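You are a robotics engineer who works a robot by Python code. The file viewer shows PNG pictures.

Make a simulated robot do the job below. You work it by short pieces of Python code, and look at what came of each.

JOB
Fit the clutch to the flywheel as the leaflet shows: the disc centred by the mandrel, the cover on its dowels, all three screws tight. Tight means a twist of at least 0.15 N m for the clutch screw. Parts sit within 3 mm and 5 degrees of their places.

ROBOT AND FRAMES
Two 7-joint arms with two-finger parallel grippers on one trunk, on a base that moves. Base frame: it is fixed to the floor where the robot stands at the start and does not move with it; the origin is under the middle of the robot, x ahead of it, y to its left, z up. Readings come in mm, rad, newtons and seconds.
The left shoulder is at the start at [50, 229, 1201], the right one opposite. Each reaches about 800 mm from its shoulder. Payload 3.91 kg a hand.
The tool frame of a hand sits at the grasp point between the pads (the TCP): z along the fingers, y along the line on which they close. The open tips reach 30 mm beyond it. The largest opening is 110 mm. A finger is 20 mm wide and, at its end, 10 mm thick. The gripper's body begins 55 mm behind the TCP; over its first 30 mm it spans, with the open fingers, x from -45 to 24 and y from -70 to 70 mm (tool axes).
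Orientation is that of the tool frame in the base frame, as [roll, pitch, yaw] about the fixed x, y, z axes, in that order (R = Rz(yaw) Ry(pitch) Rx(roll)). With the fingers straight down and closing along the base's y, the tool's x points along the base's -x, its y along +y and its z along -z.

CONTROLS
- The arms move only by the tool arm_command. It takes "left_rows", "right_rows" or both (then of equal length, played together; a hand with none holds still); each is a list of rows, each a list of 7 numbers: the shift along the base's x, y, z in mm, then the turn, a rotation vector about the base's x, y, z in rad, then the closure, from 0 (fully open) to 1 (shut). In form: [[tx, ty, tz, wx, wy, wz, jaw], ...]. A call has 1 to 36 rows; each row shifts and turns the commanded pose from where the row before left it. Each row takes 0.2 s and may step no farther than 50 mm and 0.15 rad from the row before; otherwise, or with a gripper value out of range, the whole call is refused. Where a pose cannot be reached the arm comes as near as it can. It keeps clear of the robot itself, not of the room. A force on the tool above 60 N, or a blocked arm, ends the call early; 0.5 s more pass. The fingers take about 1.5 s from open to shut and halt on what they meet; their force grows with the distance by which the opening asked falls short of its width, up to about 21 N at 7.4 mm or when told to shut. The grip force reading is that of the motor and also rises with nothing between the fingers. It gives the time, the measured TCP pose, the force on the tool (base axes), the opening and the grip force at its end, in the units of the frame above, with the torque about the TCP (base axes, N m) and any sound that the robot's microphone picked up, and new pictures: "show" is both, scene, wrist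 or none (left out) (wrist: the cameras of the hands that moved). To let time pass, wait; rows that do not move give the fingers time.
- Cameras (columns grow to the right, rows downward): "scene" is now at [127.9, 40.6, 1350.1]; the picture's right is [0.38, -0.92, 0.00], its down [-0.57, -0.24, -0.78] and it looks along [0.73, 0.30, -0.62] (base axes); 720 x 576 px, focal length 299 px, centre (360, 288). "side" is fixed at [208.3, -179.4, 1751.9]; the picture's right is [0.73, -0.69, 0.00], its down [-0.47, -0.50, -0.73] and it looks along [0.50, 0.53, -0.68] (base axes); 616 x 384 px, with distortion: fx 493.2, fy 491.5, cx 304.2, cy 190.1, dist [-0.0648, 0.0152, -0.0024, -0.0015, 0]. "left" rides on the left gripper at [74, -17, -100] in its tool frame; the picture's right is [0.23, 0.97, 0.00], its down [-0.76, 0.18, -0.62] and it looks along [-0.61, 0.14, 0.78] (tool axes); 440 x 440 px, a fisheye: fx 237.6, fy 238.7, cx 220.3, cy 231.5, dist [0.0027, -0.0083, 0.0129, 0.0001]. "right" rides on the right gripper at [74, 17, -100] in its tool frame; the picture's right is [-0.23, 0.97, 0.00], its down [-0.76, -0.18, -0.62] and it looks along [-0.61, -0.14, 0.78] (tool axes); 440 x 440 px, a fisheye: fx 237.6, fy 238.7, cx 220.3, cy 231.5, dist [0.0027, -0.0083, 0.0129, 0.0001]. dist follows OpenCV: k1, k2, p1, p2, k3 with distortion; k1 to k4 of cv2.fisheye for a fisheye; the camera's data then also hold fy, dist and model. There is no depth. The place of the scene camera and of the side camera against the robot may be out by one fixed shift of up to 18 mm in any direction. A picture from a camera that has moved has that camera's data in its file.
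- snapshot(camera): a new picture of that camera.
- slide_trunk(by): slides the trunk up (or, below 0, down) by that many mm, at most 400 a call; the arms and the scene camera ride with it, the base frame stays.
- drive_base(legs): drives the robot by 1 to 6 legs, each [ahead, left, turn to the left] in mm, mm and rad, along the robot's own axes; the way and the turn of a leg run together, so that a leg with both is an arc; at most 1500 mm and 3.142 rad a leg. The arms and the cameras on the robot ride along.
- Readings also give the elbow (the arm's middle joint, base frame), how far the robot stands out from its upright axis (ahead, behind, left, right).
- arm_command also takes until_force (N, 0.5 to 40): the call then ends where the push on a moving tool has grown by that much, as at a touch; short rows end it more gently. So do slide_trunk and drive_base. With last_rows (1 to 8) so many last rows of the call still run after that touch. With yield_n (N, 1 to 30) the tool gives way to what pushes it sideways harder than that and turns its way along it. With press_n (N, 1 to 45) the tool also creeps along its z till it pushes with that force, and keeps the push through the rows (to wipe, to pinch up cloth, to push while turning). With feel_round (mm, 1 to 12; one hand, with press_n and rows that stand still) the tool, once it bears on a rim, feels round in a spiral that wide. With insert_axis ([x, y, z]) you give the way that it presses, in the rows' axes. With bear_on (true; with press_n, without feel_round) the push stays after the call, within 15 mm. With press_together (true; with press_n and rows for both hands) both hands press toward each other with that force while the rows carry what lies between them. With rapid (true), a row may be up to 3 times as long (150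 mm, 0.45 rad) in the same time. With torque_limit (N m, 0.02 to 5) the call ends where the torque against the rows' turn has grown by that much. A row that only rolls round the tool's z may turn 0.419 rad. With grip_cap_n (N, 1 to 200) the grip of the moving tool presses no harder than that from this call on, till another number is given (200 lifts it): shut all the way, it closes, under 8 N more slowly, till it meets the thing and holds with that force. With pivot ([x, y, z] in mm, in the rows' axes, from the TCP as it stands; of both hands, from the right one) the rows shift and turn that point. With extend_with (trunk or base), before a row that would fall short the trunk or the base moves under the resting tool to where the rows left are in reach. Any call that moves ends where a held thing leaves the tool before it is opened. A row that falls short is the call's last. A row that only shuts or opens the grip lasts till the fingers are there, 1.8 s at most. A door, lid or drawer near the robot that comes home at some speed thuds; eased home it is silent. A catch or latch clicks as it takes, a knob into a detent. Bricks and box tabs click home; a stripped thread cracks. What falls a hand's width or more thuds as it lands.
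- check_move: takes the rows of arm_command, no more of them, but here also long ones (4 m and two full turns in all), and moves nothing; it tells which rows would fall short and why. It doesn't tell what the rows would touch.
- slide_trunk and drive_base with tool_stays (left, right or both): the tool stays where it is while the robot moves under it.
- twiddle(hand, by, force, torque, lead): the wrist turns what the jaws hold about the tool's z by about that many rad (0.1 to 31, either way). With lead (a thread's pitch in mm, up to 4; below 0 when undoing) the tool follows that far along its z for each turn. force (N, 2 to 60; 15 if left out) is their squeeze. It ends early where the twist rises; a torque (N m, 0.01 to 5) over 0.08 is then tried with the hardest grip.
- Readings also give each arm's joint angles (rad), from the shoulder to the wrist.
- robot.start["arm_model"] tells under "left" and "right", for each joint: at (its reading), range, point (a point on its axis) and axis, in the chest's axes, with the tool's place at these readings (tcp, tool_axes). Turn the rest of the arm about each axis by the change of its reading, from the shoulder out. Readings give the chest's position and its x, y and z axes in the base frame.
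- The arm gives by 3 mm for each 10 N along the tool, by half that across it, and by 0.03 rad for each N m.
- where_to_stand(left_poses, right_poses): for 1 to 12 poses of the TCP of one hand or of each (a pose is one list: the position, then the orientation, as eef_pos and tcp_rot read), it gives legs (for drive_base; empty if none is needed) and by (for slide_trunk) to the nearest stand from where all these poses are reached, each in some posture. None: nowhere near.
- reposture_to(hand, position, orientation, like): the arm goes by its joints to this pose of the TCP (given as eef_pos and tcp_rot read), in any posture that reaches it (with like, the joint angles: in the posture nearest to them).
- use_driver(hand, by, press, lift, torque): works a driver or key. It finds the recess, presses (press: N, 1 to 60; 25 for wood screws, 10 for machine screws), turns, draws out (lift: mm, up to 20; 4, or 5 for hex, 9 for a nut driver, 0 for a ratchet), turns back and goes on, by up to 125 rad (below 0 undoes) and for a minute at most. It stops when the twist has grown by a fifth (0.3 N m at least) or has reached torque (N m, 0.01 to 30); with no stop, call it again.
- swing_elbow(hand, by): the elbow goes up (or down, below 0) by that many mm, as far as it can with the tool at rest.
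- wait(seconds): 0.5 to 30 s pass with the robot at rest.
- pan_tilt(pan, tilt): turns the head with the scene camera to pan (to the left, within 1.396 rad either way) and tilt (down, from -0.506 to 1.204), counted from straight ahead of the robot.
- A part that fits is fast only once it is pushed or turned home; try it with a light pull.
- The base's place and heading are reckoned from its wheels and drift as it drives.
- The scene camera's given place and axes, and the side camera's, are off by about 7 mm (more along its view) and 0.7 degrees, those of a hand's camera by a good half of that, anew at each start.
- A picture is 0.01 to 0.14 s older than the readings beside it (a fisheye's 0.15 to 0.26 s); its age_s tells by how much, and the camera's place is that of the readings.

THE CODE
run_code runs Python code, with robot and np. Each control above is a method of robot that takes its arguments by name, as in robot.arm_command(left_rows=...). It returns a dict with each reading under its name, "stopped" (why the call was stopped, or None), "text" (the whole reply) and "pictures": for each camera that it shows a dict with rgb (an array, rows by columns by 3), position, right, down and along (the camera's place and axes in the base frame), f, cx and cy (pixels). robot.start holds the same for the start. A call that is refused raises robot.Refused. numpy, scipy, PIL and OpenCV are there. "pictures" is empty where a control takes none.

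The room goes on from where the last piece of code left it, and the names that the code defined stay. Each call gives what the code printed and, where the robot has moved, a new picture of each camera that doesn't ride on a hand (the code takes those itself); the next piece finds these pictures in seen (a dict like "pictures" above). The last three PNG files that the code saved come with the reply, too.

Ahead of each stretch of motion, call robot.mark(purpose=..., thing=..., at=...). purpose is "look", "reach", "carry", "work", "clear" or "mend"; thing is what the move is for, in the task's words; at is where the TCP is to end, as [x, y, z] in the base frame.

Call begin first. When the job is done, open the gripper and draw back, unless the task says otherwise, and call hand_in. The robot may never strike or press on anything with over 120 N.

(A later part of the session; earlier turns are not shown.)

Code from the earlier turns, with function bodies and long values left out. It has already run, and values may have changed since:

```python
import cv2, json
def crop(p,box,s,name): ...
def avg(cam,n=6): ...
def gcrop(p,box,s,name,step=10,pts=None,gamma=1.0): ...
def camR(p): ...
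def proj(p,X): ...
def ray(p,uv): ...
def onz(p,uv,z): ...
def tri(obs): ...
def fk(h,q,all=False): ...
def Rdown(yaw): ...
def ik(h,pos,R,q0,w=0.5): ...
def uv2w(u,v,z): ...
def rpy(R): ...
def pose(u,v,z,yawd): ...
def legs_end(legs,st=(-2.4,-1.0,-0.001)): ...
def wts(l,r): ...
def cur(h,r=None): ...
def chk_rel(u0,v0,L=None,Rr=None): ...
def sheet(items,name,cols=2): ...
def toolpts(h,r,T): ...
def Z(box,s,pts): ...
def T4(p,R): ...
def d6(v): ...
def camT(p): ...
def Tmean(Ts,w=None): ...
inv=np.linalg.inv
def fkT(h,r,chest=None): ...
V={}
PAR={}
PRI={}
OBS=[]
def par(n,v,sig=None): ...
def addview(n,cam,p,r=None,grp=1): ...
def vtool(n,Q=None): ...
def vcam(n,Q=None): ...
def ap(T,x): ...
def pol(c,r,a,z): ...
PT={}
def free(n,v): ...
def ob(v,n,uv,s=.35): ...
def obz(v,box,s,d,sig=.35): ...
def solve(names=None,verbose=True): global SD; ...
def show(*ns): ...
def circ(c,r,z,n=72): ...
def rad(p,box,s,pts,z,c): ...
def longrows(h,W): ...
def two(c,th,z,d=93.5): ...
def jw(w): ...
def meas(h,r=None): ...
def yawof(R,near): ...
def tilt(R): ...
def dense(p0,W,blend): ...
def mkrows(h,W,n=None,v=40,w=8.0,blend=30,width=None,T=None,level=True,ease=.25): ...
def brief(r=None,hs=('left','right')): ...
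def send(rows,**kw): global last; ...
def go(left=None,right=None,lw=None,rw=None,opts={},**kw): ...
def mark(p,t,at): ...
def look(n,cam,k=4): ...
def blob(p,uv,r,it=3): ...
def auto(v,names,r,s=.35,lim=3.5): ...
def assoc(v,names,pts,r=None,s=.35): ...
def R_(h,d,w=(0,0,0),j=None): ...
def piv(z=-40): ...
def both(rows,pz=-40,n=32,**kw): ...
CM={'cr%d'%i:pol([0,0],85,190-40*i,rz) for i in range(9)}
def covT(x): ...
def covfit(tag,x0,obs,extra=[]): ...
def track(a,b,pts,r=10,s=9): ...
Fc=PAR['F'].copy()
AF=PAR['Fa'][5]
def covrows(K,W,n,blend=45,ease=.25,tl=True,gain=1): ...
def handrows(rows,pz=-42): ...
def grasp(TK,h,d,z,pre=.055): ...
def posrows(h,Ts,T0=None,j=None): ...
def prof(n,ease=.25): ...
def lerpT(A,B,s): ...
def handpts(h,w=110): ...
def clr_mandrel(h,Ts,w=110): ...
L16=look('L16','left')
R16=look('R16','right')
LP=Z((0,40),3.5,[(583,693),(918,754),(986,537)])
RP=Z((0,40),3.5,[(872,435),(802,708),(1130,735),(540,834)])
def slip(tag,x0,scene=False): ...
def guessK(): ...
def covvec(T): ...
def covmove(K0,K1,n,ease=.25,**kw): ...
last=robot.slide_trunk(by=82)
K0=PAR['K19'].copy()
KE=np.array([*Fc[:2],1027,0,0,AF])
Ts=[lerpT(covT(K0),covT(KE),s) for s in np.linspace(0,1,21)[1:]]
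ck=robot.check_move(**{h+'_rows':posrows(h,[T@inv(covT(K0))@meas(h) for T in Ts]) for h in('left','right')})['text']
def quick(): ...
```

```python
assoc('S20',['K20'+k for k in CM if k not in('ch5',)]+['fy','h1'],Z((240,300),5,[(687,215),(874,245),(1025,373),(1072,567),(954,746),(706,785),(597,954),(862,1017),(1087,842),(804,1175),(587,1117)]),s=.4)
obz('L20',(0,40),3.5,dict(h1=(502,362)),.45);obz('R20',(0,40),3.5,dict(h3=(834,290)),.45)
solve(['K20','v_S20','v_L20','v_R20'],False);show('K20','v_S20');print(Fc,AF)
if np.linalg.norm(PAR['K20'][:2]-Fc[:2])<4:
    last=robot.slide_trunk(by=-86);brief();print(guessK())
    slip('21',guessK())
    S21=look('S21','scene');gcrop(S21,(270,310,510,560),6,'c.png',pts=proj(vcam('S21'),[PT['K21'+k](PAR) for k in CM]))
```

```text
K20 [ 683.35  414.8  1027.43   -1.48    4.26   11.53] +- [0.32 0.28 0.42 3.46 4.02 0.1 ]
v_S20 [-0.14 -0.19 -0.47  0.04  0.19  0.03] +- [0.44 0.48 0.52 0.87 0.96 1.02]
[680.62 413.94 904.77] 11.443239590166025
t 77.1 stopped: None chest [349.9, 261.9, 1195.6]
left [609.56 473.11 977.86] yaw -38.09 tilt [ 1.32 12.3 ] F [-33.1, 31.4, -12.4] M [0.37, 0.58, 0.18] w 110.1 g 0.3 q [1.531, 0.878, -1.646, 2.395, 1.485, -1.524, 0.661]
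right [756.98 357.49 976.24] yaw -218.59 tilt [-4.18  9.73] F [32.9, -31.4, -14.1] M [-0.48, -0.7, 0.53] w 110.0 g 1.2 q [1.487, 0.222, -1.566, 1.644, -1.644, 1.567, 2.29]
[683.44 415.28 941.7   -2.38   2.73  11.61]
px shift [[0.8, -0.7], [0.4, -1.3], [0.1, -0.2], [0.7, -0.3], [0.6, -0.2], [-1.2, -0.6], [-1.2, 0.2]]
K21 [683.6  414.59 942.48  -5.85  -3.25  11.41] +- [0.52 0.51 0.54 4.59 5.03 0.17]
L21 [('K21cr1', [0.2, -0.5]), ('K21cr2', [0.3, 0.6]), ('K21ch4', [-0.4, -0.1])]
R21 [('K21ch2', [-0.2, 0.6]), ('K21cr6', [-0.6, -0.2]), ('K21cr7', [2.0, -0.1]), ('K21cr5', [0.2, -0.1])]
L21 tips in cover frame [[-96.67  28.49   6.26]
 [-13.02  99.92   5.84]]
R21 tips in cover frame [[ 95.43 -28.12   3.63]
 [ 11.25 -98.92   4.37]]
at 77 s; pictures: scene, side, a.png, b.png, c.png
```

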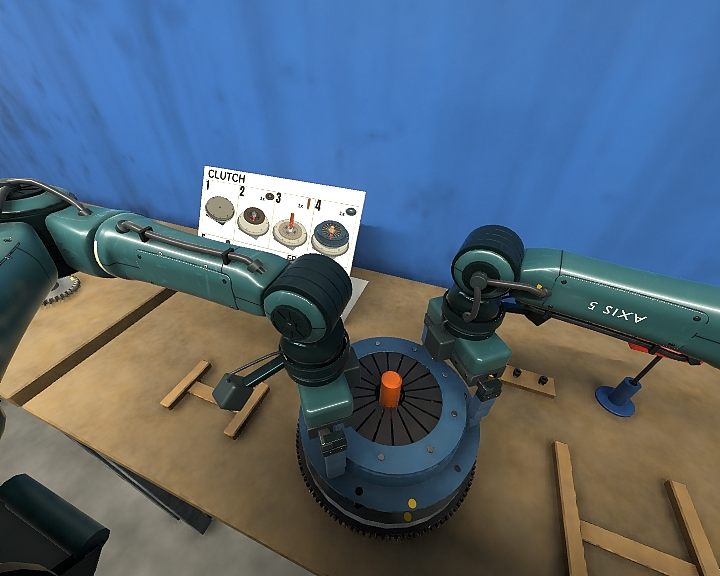

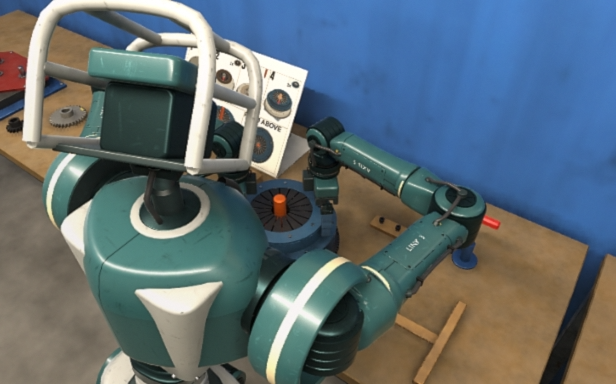

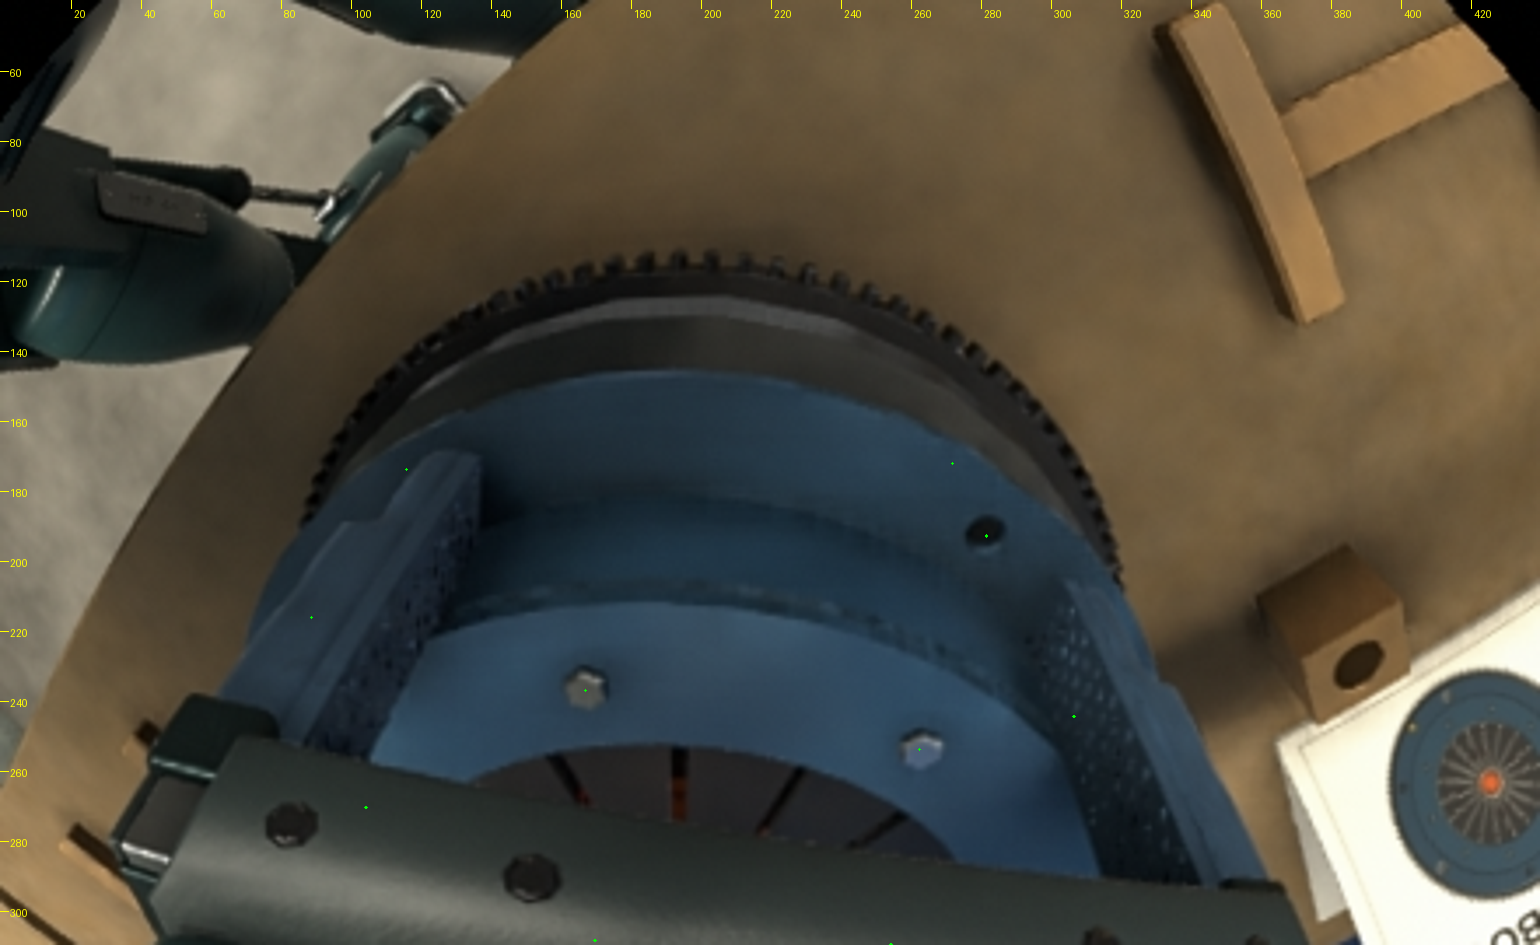

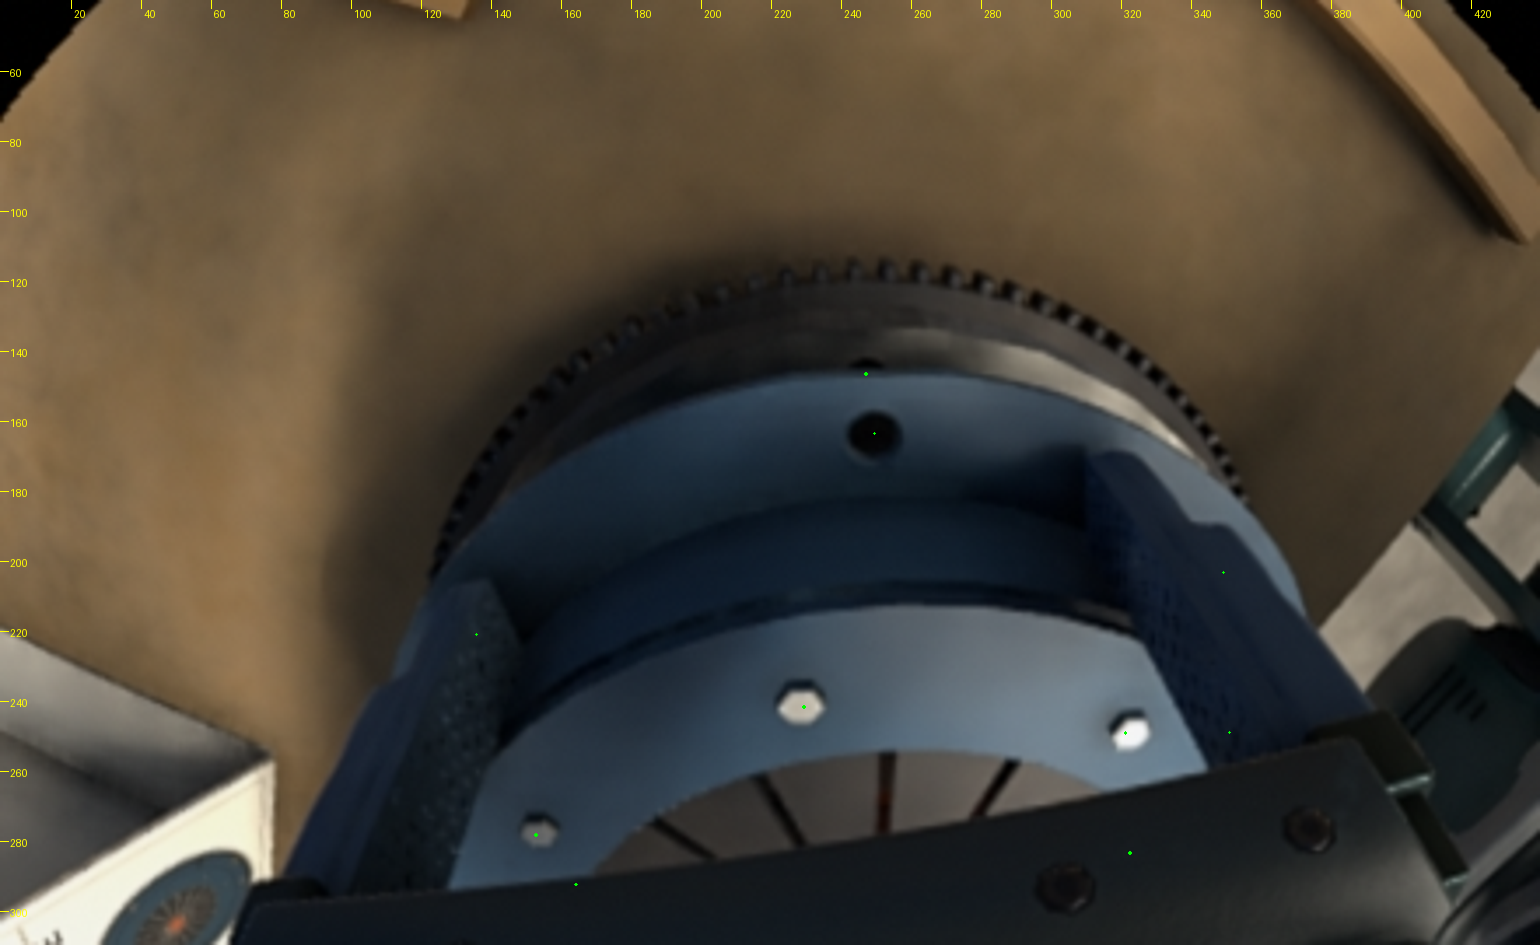

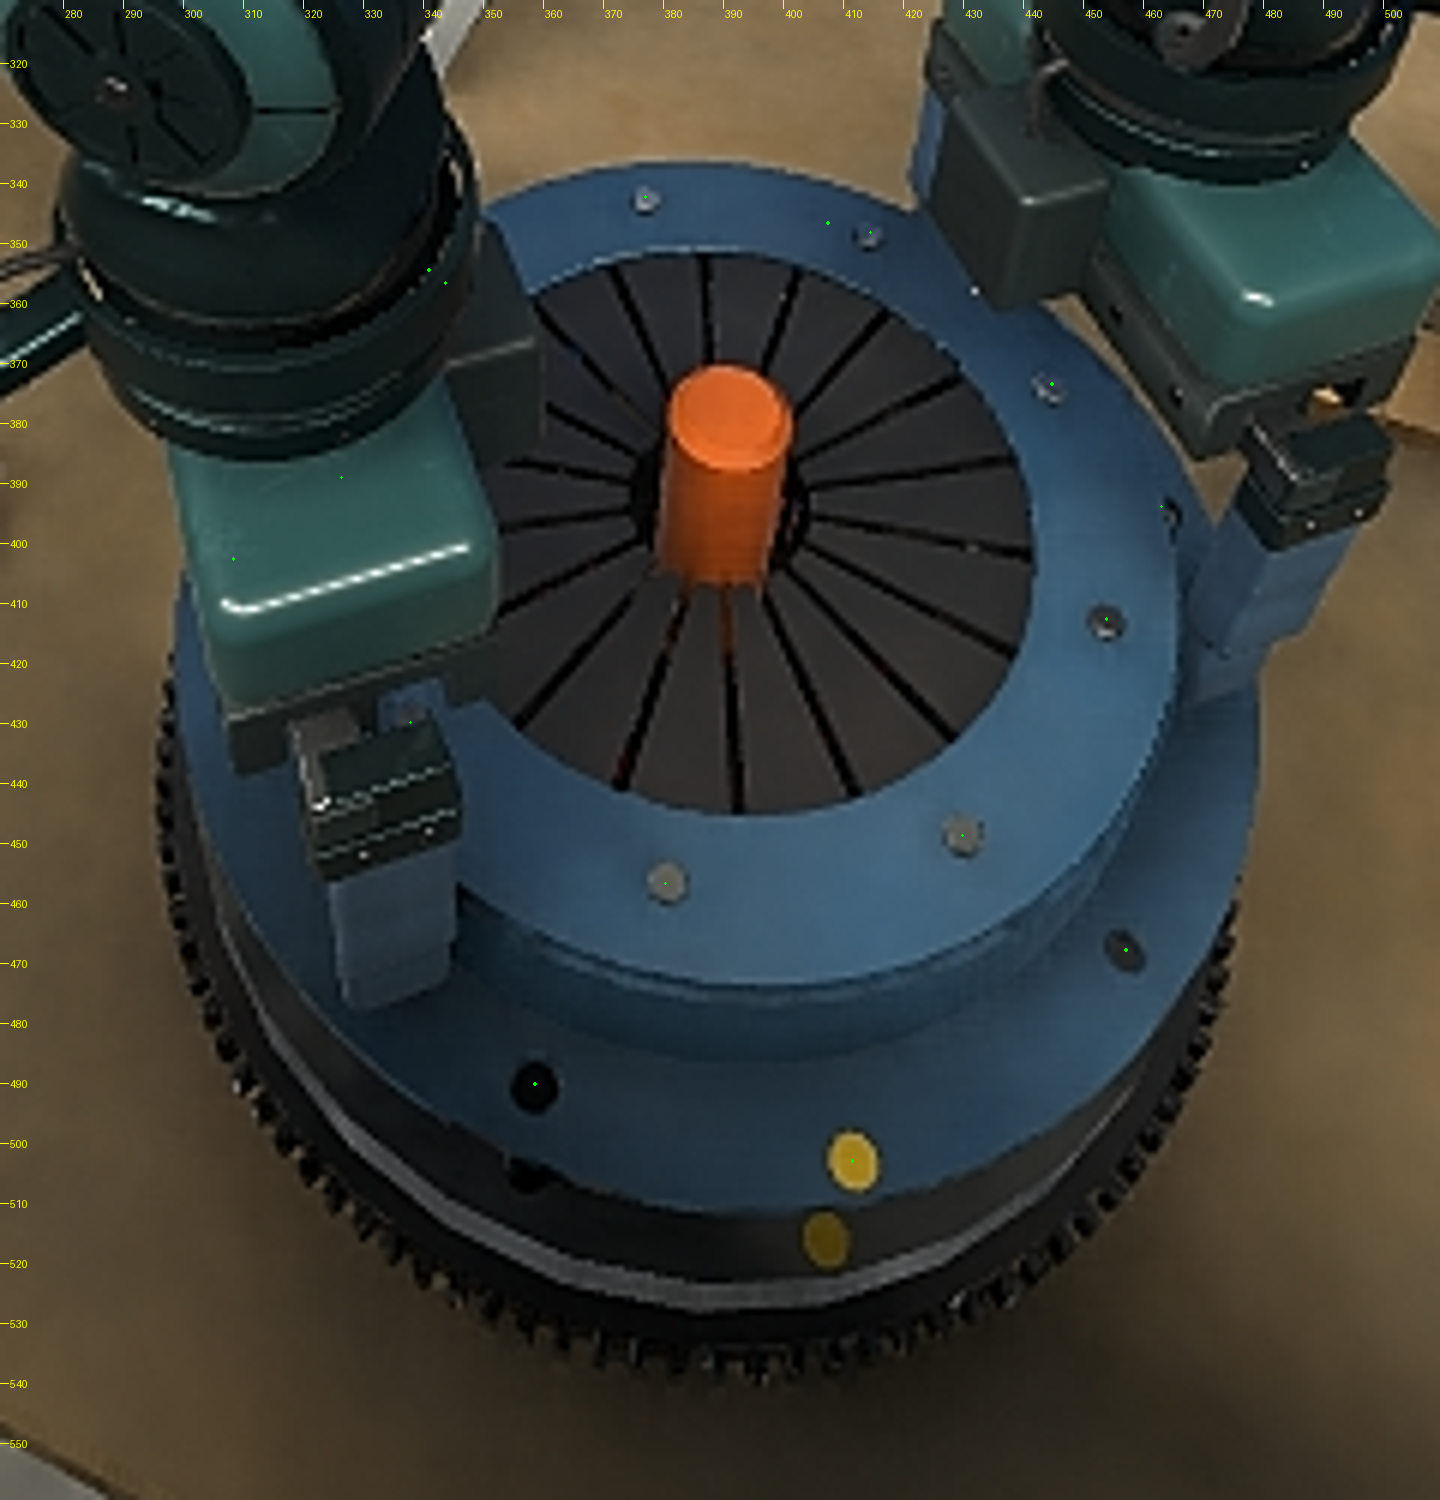

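```python
LPn=Z((0,40),3.5,[(586,691),(921,751),(985,535)]);RPn=Z((0,40),3.5,[(874,436),(801,707),(1130,734),(539,833)])
free('bh',[768,635,879])
obz('L14',(0,60),3.5,dict(bh=(1298,425)),.4);obz('R14',(0,60),3.5,dict(bh=(309,503)),.4);obz('L20',(0,40),3.5,dict(bh=(1260,545)),.4)
solve(['bh'],False);show('bh')
def refit(t,spts,lx={}):
    OBS[:]=[o for o in OBS if o[0] not in('L'+t,'R'+t,'S'+t)]
    kk=['K'+t+k for k in CM if k not in('ch5',)]
    assoc('L'+t,kk,LPn,s=.4);assoc('R'+t,kk,RPn,s=.4);assoc('S'+t,kk+['fy'],spts,s=.3)
    for k,uv in lx.items(): ob('L'+t,k,uv,.4)
    solve(['K'+t]+['v_'+c+t for c in 'LRS'],False);show('K'+t,'v_S'+t,'v_L'+t,'v_R'+t)
refit('21',Z((270,310),6,[(646,198),(869,234),(1051,387),(1106,621),(963,835),(667,883),(534,1086),(853,1161),(1125,951),(826,1241)]),dict(bh=Z((0,40),3.5,[(1359,665)])[0]))
K0=PAR['K21'].copy()
covmove(K0,[Fc[0],Fc[1],919.5,K0[3]*.3,K0[4]*.3,AF],8)
slip('22',guessK())
S22=look('S22','scene');gcrop(S22,(270,310,510,560),6,'c.png',pts=proj(vcam('S22'),[PT['K22'+k](PAR) for k in CM]))
```

```text
bh [768.43 635.92 879.2 ] +- [0.53 0.71 0.85]
K21 [683.31 414.65 942.16  -6.88   4.46  11.51] +- [0.34 0.27 0.42 3.11 3.52 0.09]
v_S21 [-0.05 -0.03  0.08  0.01 -0.15 -0.43] +- [0.43 0.46 0.46 0.91 0.97 1.07]
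v_L21 [0.07 0.19 0.34 0.52 0.03 0.16] +- [0.34 0.31 0.48 1.14 1.18 1.11]
v_R21 [ 0.46  0.28  0.    0.15 -0.14 -0.1 ] +- [0.39 0.32 0.48 1.18 1.2  1.17]
t 79.1 stopped: None chest [350.1, 262.0, 1195.6]
left [607.59 472.67 953.74] yaw -38.35 tilt [5.88 3.58] F [-34.1, 30.6, -10.7] M [0.36, 0.54, 0.06] w 110.1 g 0.2 q [1.477, 0.874, -1.689, 2.396, 1.391, -1.494, 0.67]
right [753.82 355.77 953.5 ] yaw -218.87 tilt [-1.29  1.75] F [33.5, -30.0, -12.9] M [-0.49, -0.67, 0.46] w 110.0 g 0.4 q [1.452, 0.227, -1.597, 1.658, -1.691, 1.529, 2.307]
  >> ["left joints allow a turn about the tool's z of: [3.665, -2.269]", "right joints allow a turn about the tool's z of: [0.698, -5.236]"]
dist 187.2 Fsum [ -0.6   0.6 -23.6] guess [681.19 414.35 918.25   1.3   -5.62  11.33]
px shift [[0.7, -0.8], [0.4, -1.3], [0.4, -0.3], [0.7, -0.2], [0.6, -0.2], [-0.6, -0.6], [-1.3, 0.4]]
K22 [681.22 413.82 919.23  -0.26 -11.54  10.98] +- [0.51 0.49 0.53 4.53 5.06 0.17]
L22 [('K22cr1', [0.1, -0.6]), ('K22cr2', [0.3, 0.7]), ('K22ch4', [-0.4, -0.0])]
R22 [('K22ch2', [-0.2, 0.5]), ('K22cr6', [-0.6, -0.3]), ('K22cr7', [1.3, -0.0]), ('K22cr5', [0.2, -0.1])]
L22 tips in cover frame [[-96.31  28.18   6.01]
 [-12.84  99.82   5.5 ]]
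R22 tips in cover frame [[ 95.3  -28.03   3.41]
 [ 11.24 -98.96   4.38]]
at 79 s; pictures: scene, side, a.png, b.png, c.png
```

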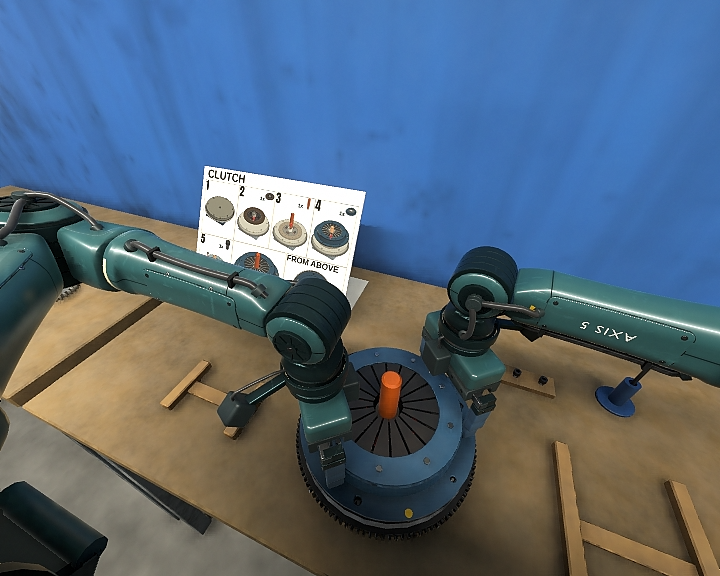

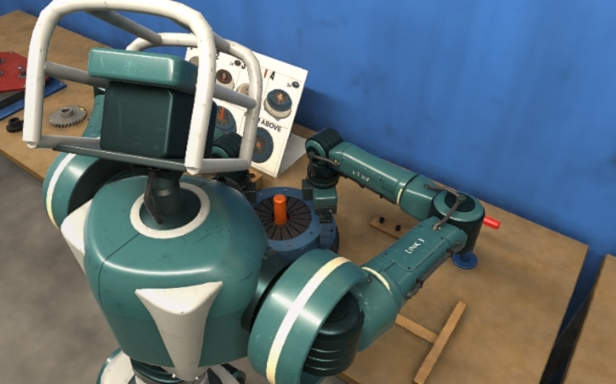

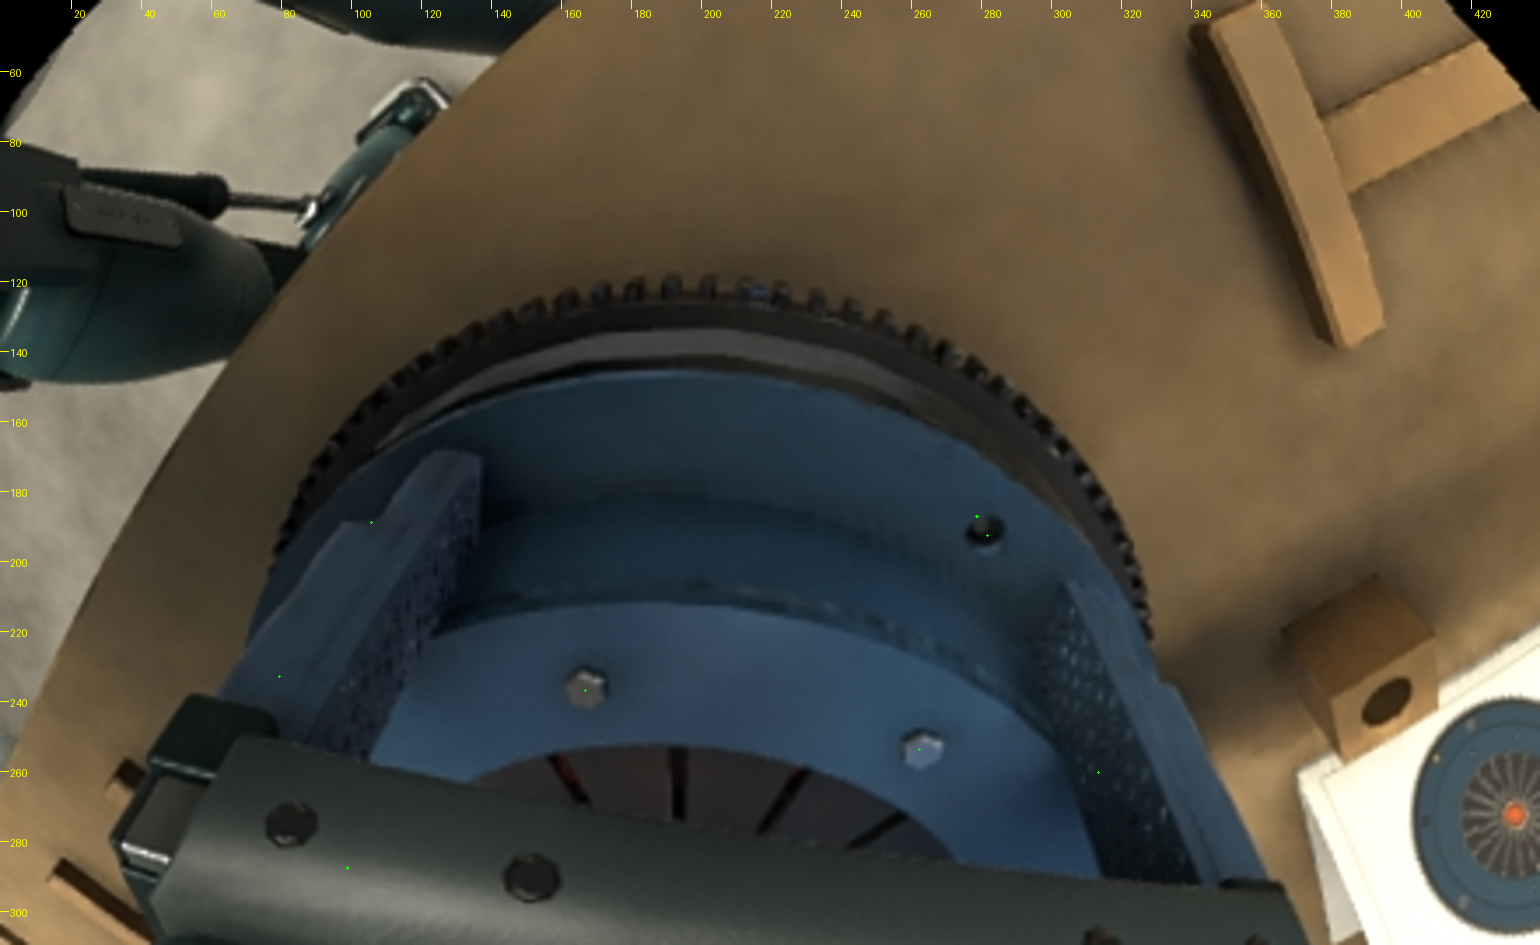

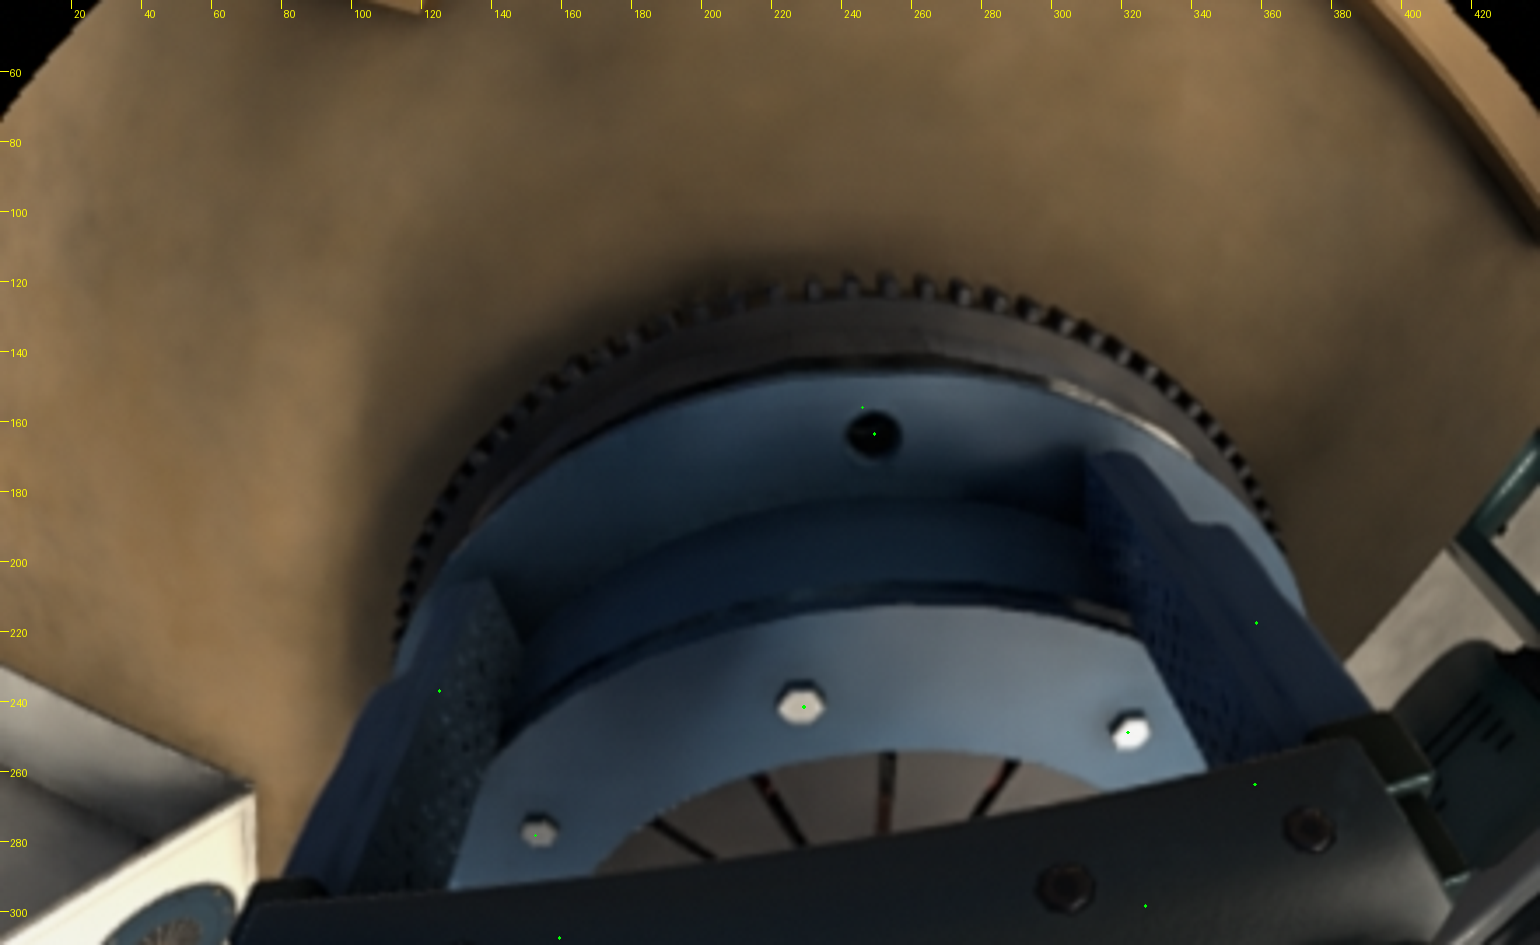

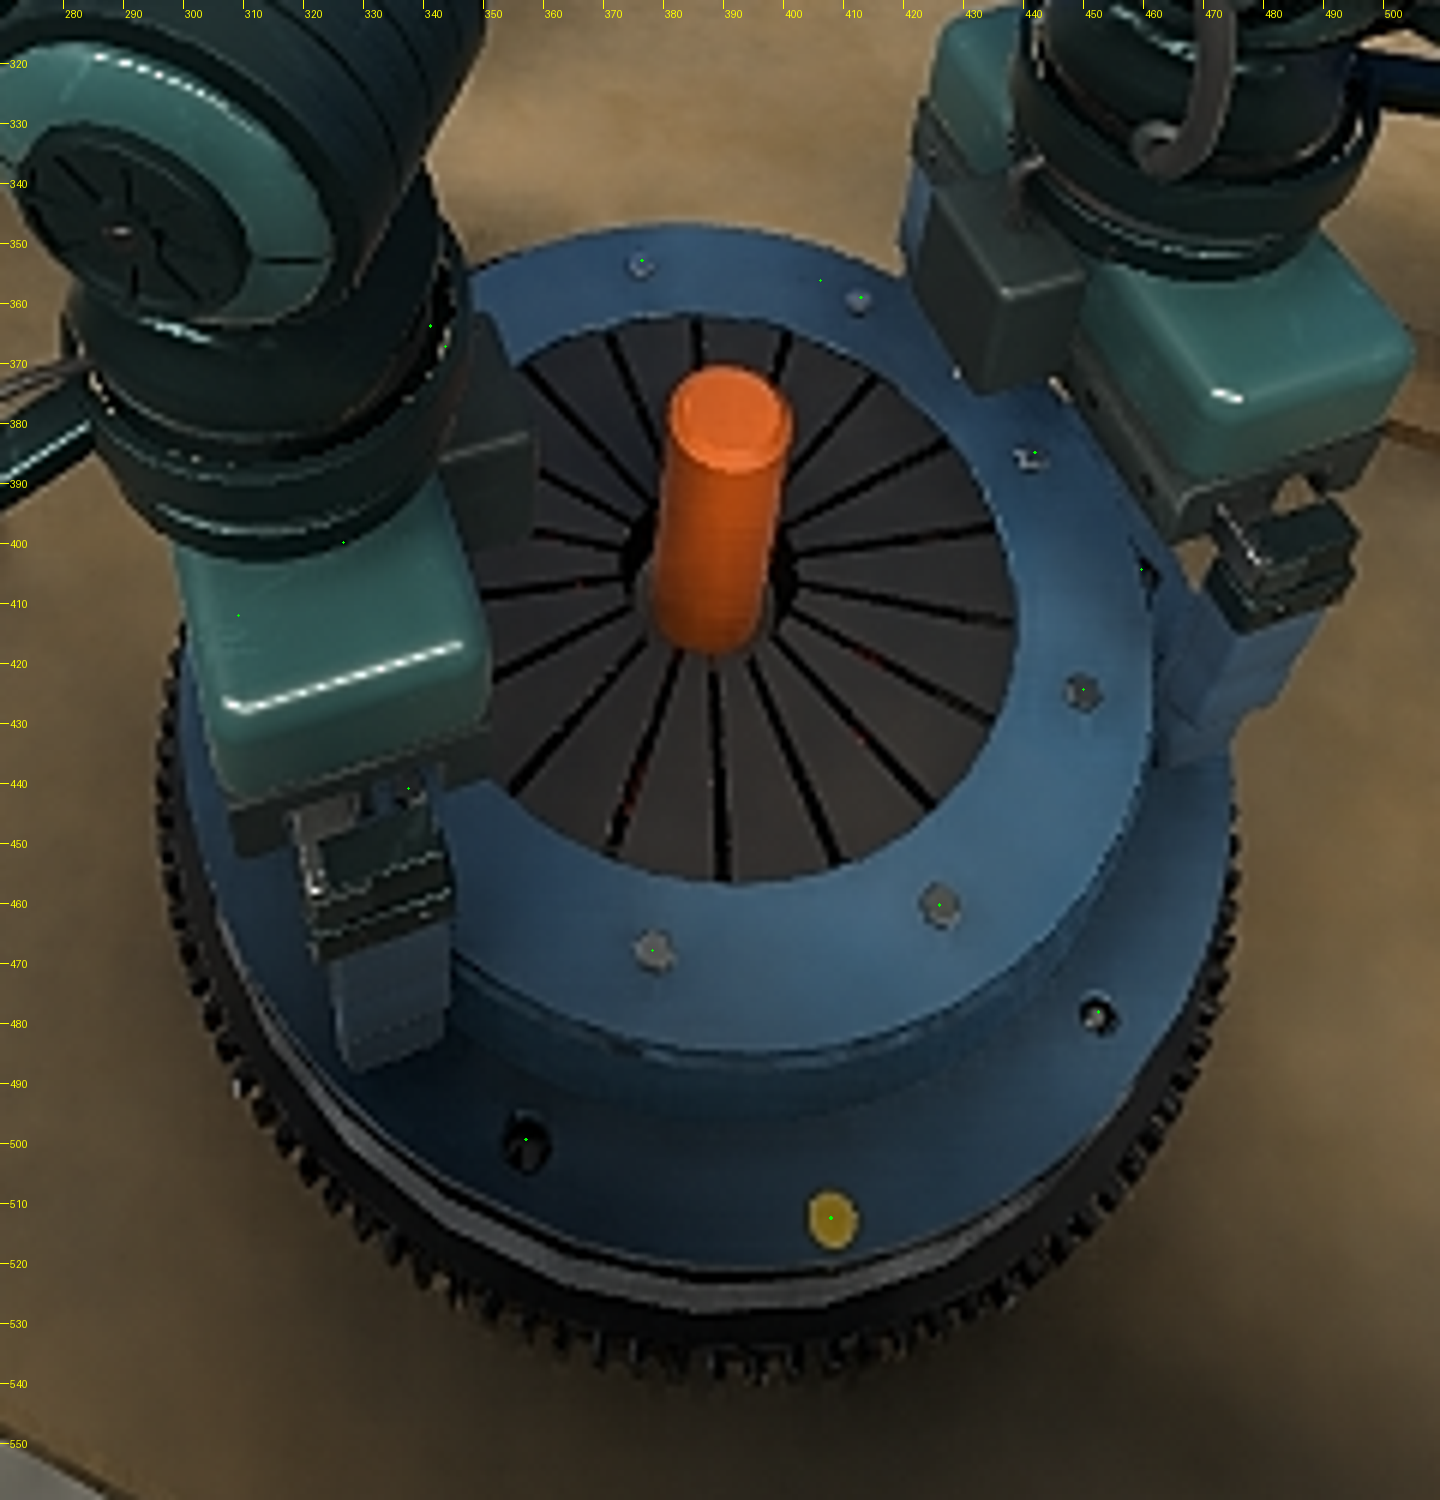

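```python
def shift(a,b,box):
    A=cv2.cvtColor(a['rgb'],cv2.COLOR_RGB2GRAY)[box[1]:box[3],box[0]:box[2]].astype(np.float32);B=cv2.cvtColor(b['rgb'],cv2.COLOR_RGB2GRAY)[box[1]:box[3],box[0]:box[2]].astype(np.float32)
    w=np.eye(2,3,dtype=np.float32);cc,w=cv2.findTransformECC(A,B,w,cv2.MOTION_TRANSLATION,(3,100,1e-6),None,3);return w[:,2]
sh=shift(S21,S22,(350,525,430,550));print(sh,shift(S21,S22,(540,430,700,570)))
V['S22']['T']=vtool('S21');PRI['v_S22']=(np.zeros(6),np.array([.2,.2,.2,.3,.3,.3]))
sp=Z((270,310),6,[(641,263),(859,298),(1031,456),(1083,691),(941,906),(654,951),(526,1142),(833,1220),(1098,1013)])
refit('22',sp,dict(bh=Z((0,40),3.5,[(1387,701)])[0]))
ob('S22','fy',np.array(Z((270,310),6,[(826,1241)])[0])+sh,.2)
solve(['K22','v_S22','v_L22','v_R22'],False);show('K22');print(Fc,AF)
for a,b in(('ch1','d1t'),('ch4','d2t'),('ch5','d3t')): print(PT['K22'+a](PAR)-PT[b](PAR))
```

```text
[0.04 0.14] [0.03 0.12]
K22 [680.7  413.85 919.02  -1.28  -2.4   11.16] +- [0.31 0.24 0.4  3.1  3.59 0.09]
v_S22 [ 0.02 -0.07  0.04  0.07  0.03 -0.01] +- [0.18 0.19 0.19 0.29 0.29 0.3 ]
v_L22 [ 0.45 -0.28 -0.09 -0.49 -0.07  0.32] +- [0.33 0.3  0.45 1.13 1.19 1.12]
v_R22 [ 0.47  0.12 -0.09  0.2  -0.17 -0.11] +- [0.37 0.3  0.47 1.19 1.2  1.17]
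K22 [680.75 413.9  919.04  -1.39  -2.47  11.16] +- [0.28 0.2  0.39 3.08 3.58 0.09]
[680.62 413.94 904.77] 11.443239590166025
[-0.38  0.15  6.02]
[0.64 0.2  5.66]
[ 0.19 -0.59  6.18]
at 79 s; pictures: none, as the robot has not moved
```

```python
K0=PAR['K22'].copy()
rows=[R_('left',[-.05,0,-1],[0,0,.002])]*2+[R_('left',[0,0,-2])]*8
send({h:rows for h in('left','right')},press_together=True,press_n=45,pivot=[float(x) for x in K0[:3]-meas('right')[:3,3]])
print(guessK(),np.add(last['left_force'],last['right_force']))
slip('23',guessK())
S23=look('S23','scene');gcrop(S23,(270,310,510,560),6,'c.png',pts=proj(vcam('S23'),[PT['K23'+k](PAR) for k in CM]))
```

```text
t 81.4 stopped: None chest [348.3, 260.0, 1196.3]
left [606.51 471.39 944.78] yaw -38.18 tilt [ 3.75 -0.07] F [-31.3, 34.5, 10.0] M [0.2, 0.7, 0.08] w 110.1 g 0.3 q [1.449, 0.874, -1.705, 2.388, 1.351, -1.477, 0.67]
right [754.21 355.52 943.84] yaw -218.58 tilt [-0.62  1.98] F [32.8, -32.6, 4.5] M [-0.83, -0.63, 0.53] w 110.0 g 0.2 q [1.433, 0.223, -1.609, 1.642, -1.707, 1.513, 2.293]
  >> ["left joints allow a turn about the tool's z of: [3.665, -2.443]", "right joints allow a turn about the tool's z of: [0.698, -5.236]"]
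[680.84 413.48 909.17   0.6   -7.33  11.57] [ 1.5  1.9 14.5]
px shift [[0.7, -0.8], [0.4, -1.5], [-0.4, 1.6], [0.5, -0.3], [0.4, -0.2], [-0.6, -0.6], [-1.2, 0.4]]
K23 [681.68 412.97 909.44  -2.65 -19.41  11.17] +- [0.57 0.52 0.56 4.56 5.36 0.18]
L23 [('K23cr1', [0.5, -0.3]), ('K23cr2', [-0.2, 1.2]), ('K23ch4', [-0.1, -0.9])]
R23 [('K23ch2', [-0.1, 0.4]), ('K23cr6', [-0.4, -0.1]), ('K23cr7', [1.3, -0.2]), ('K23cr5', [-0.1, -0.0])]
L23 tips in cover frame [[-97.28  28.89   7.16]
 [-13.89 100.63   6.3 ]]
R23 tips in cover frame [[ 95.04 -27.76   3.12]
 [ 11.12 -98.86   4.4 ]]
at 81 s; pictures: scene, side, a.png, b.png, c.png
```

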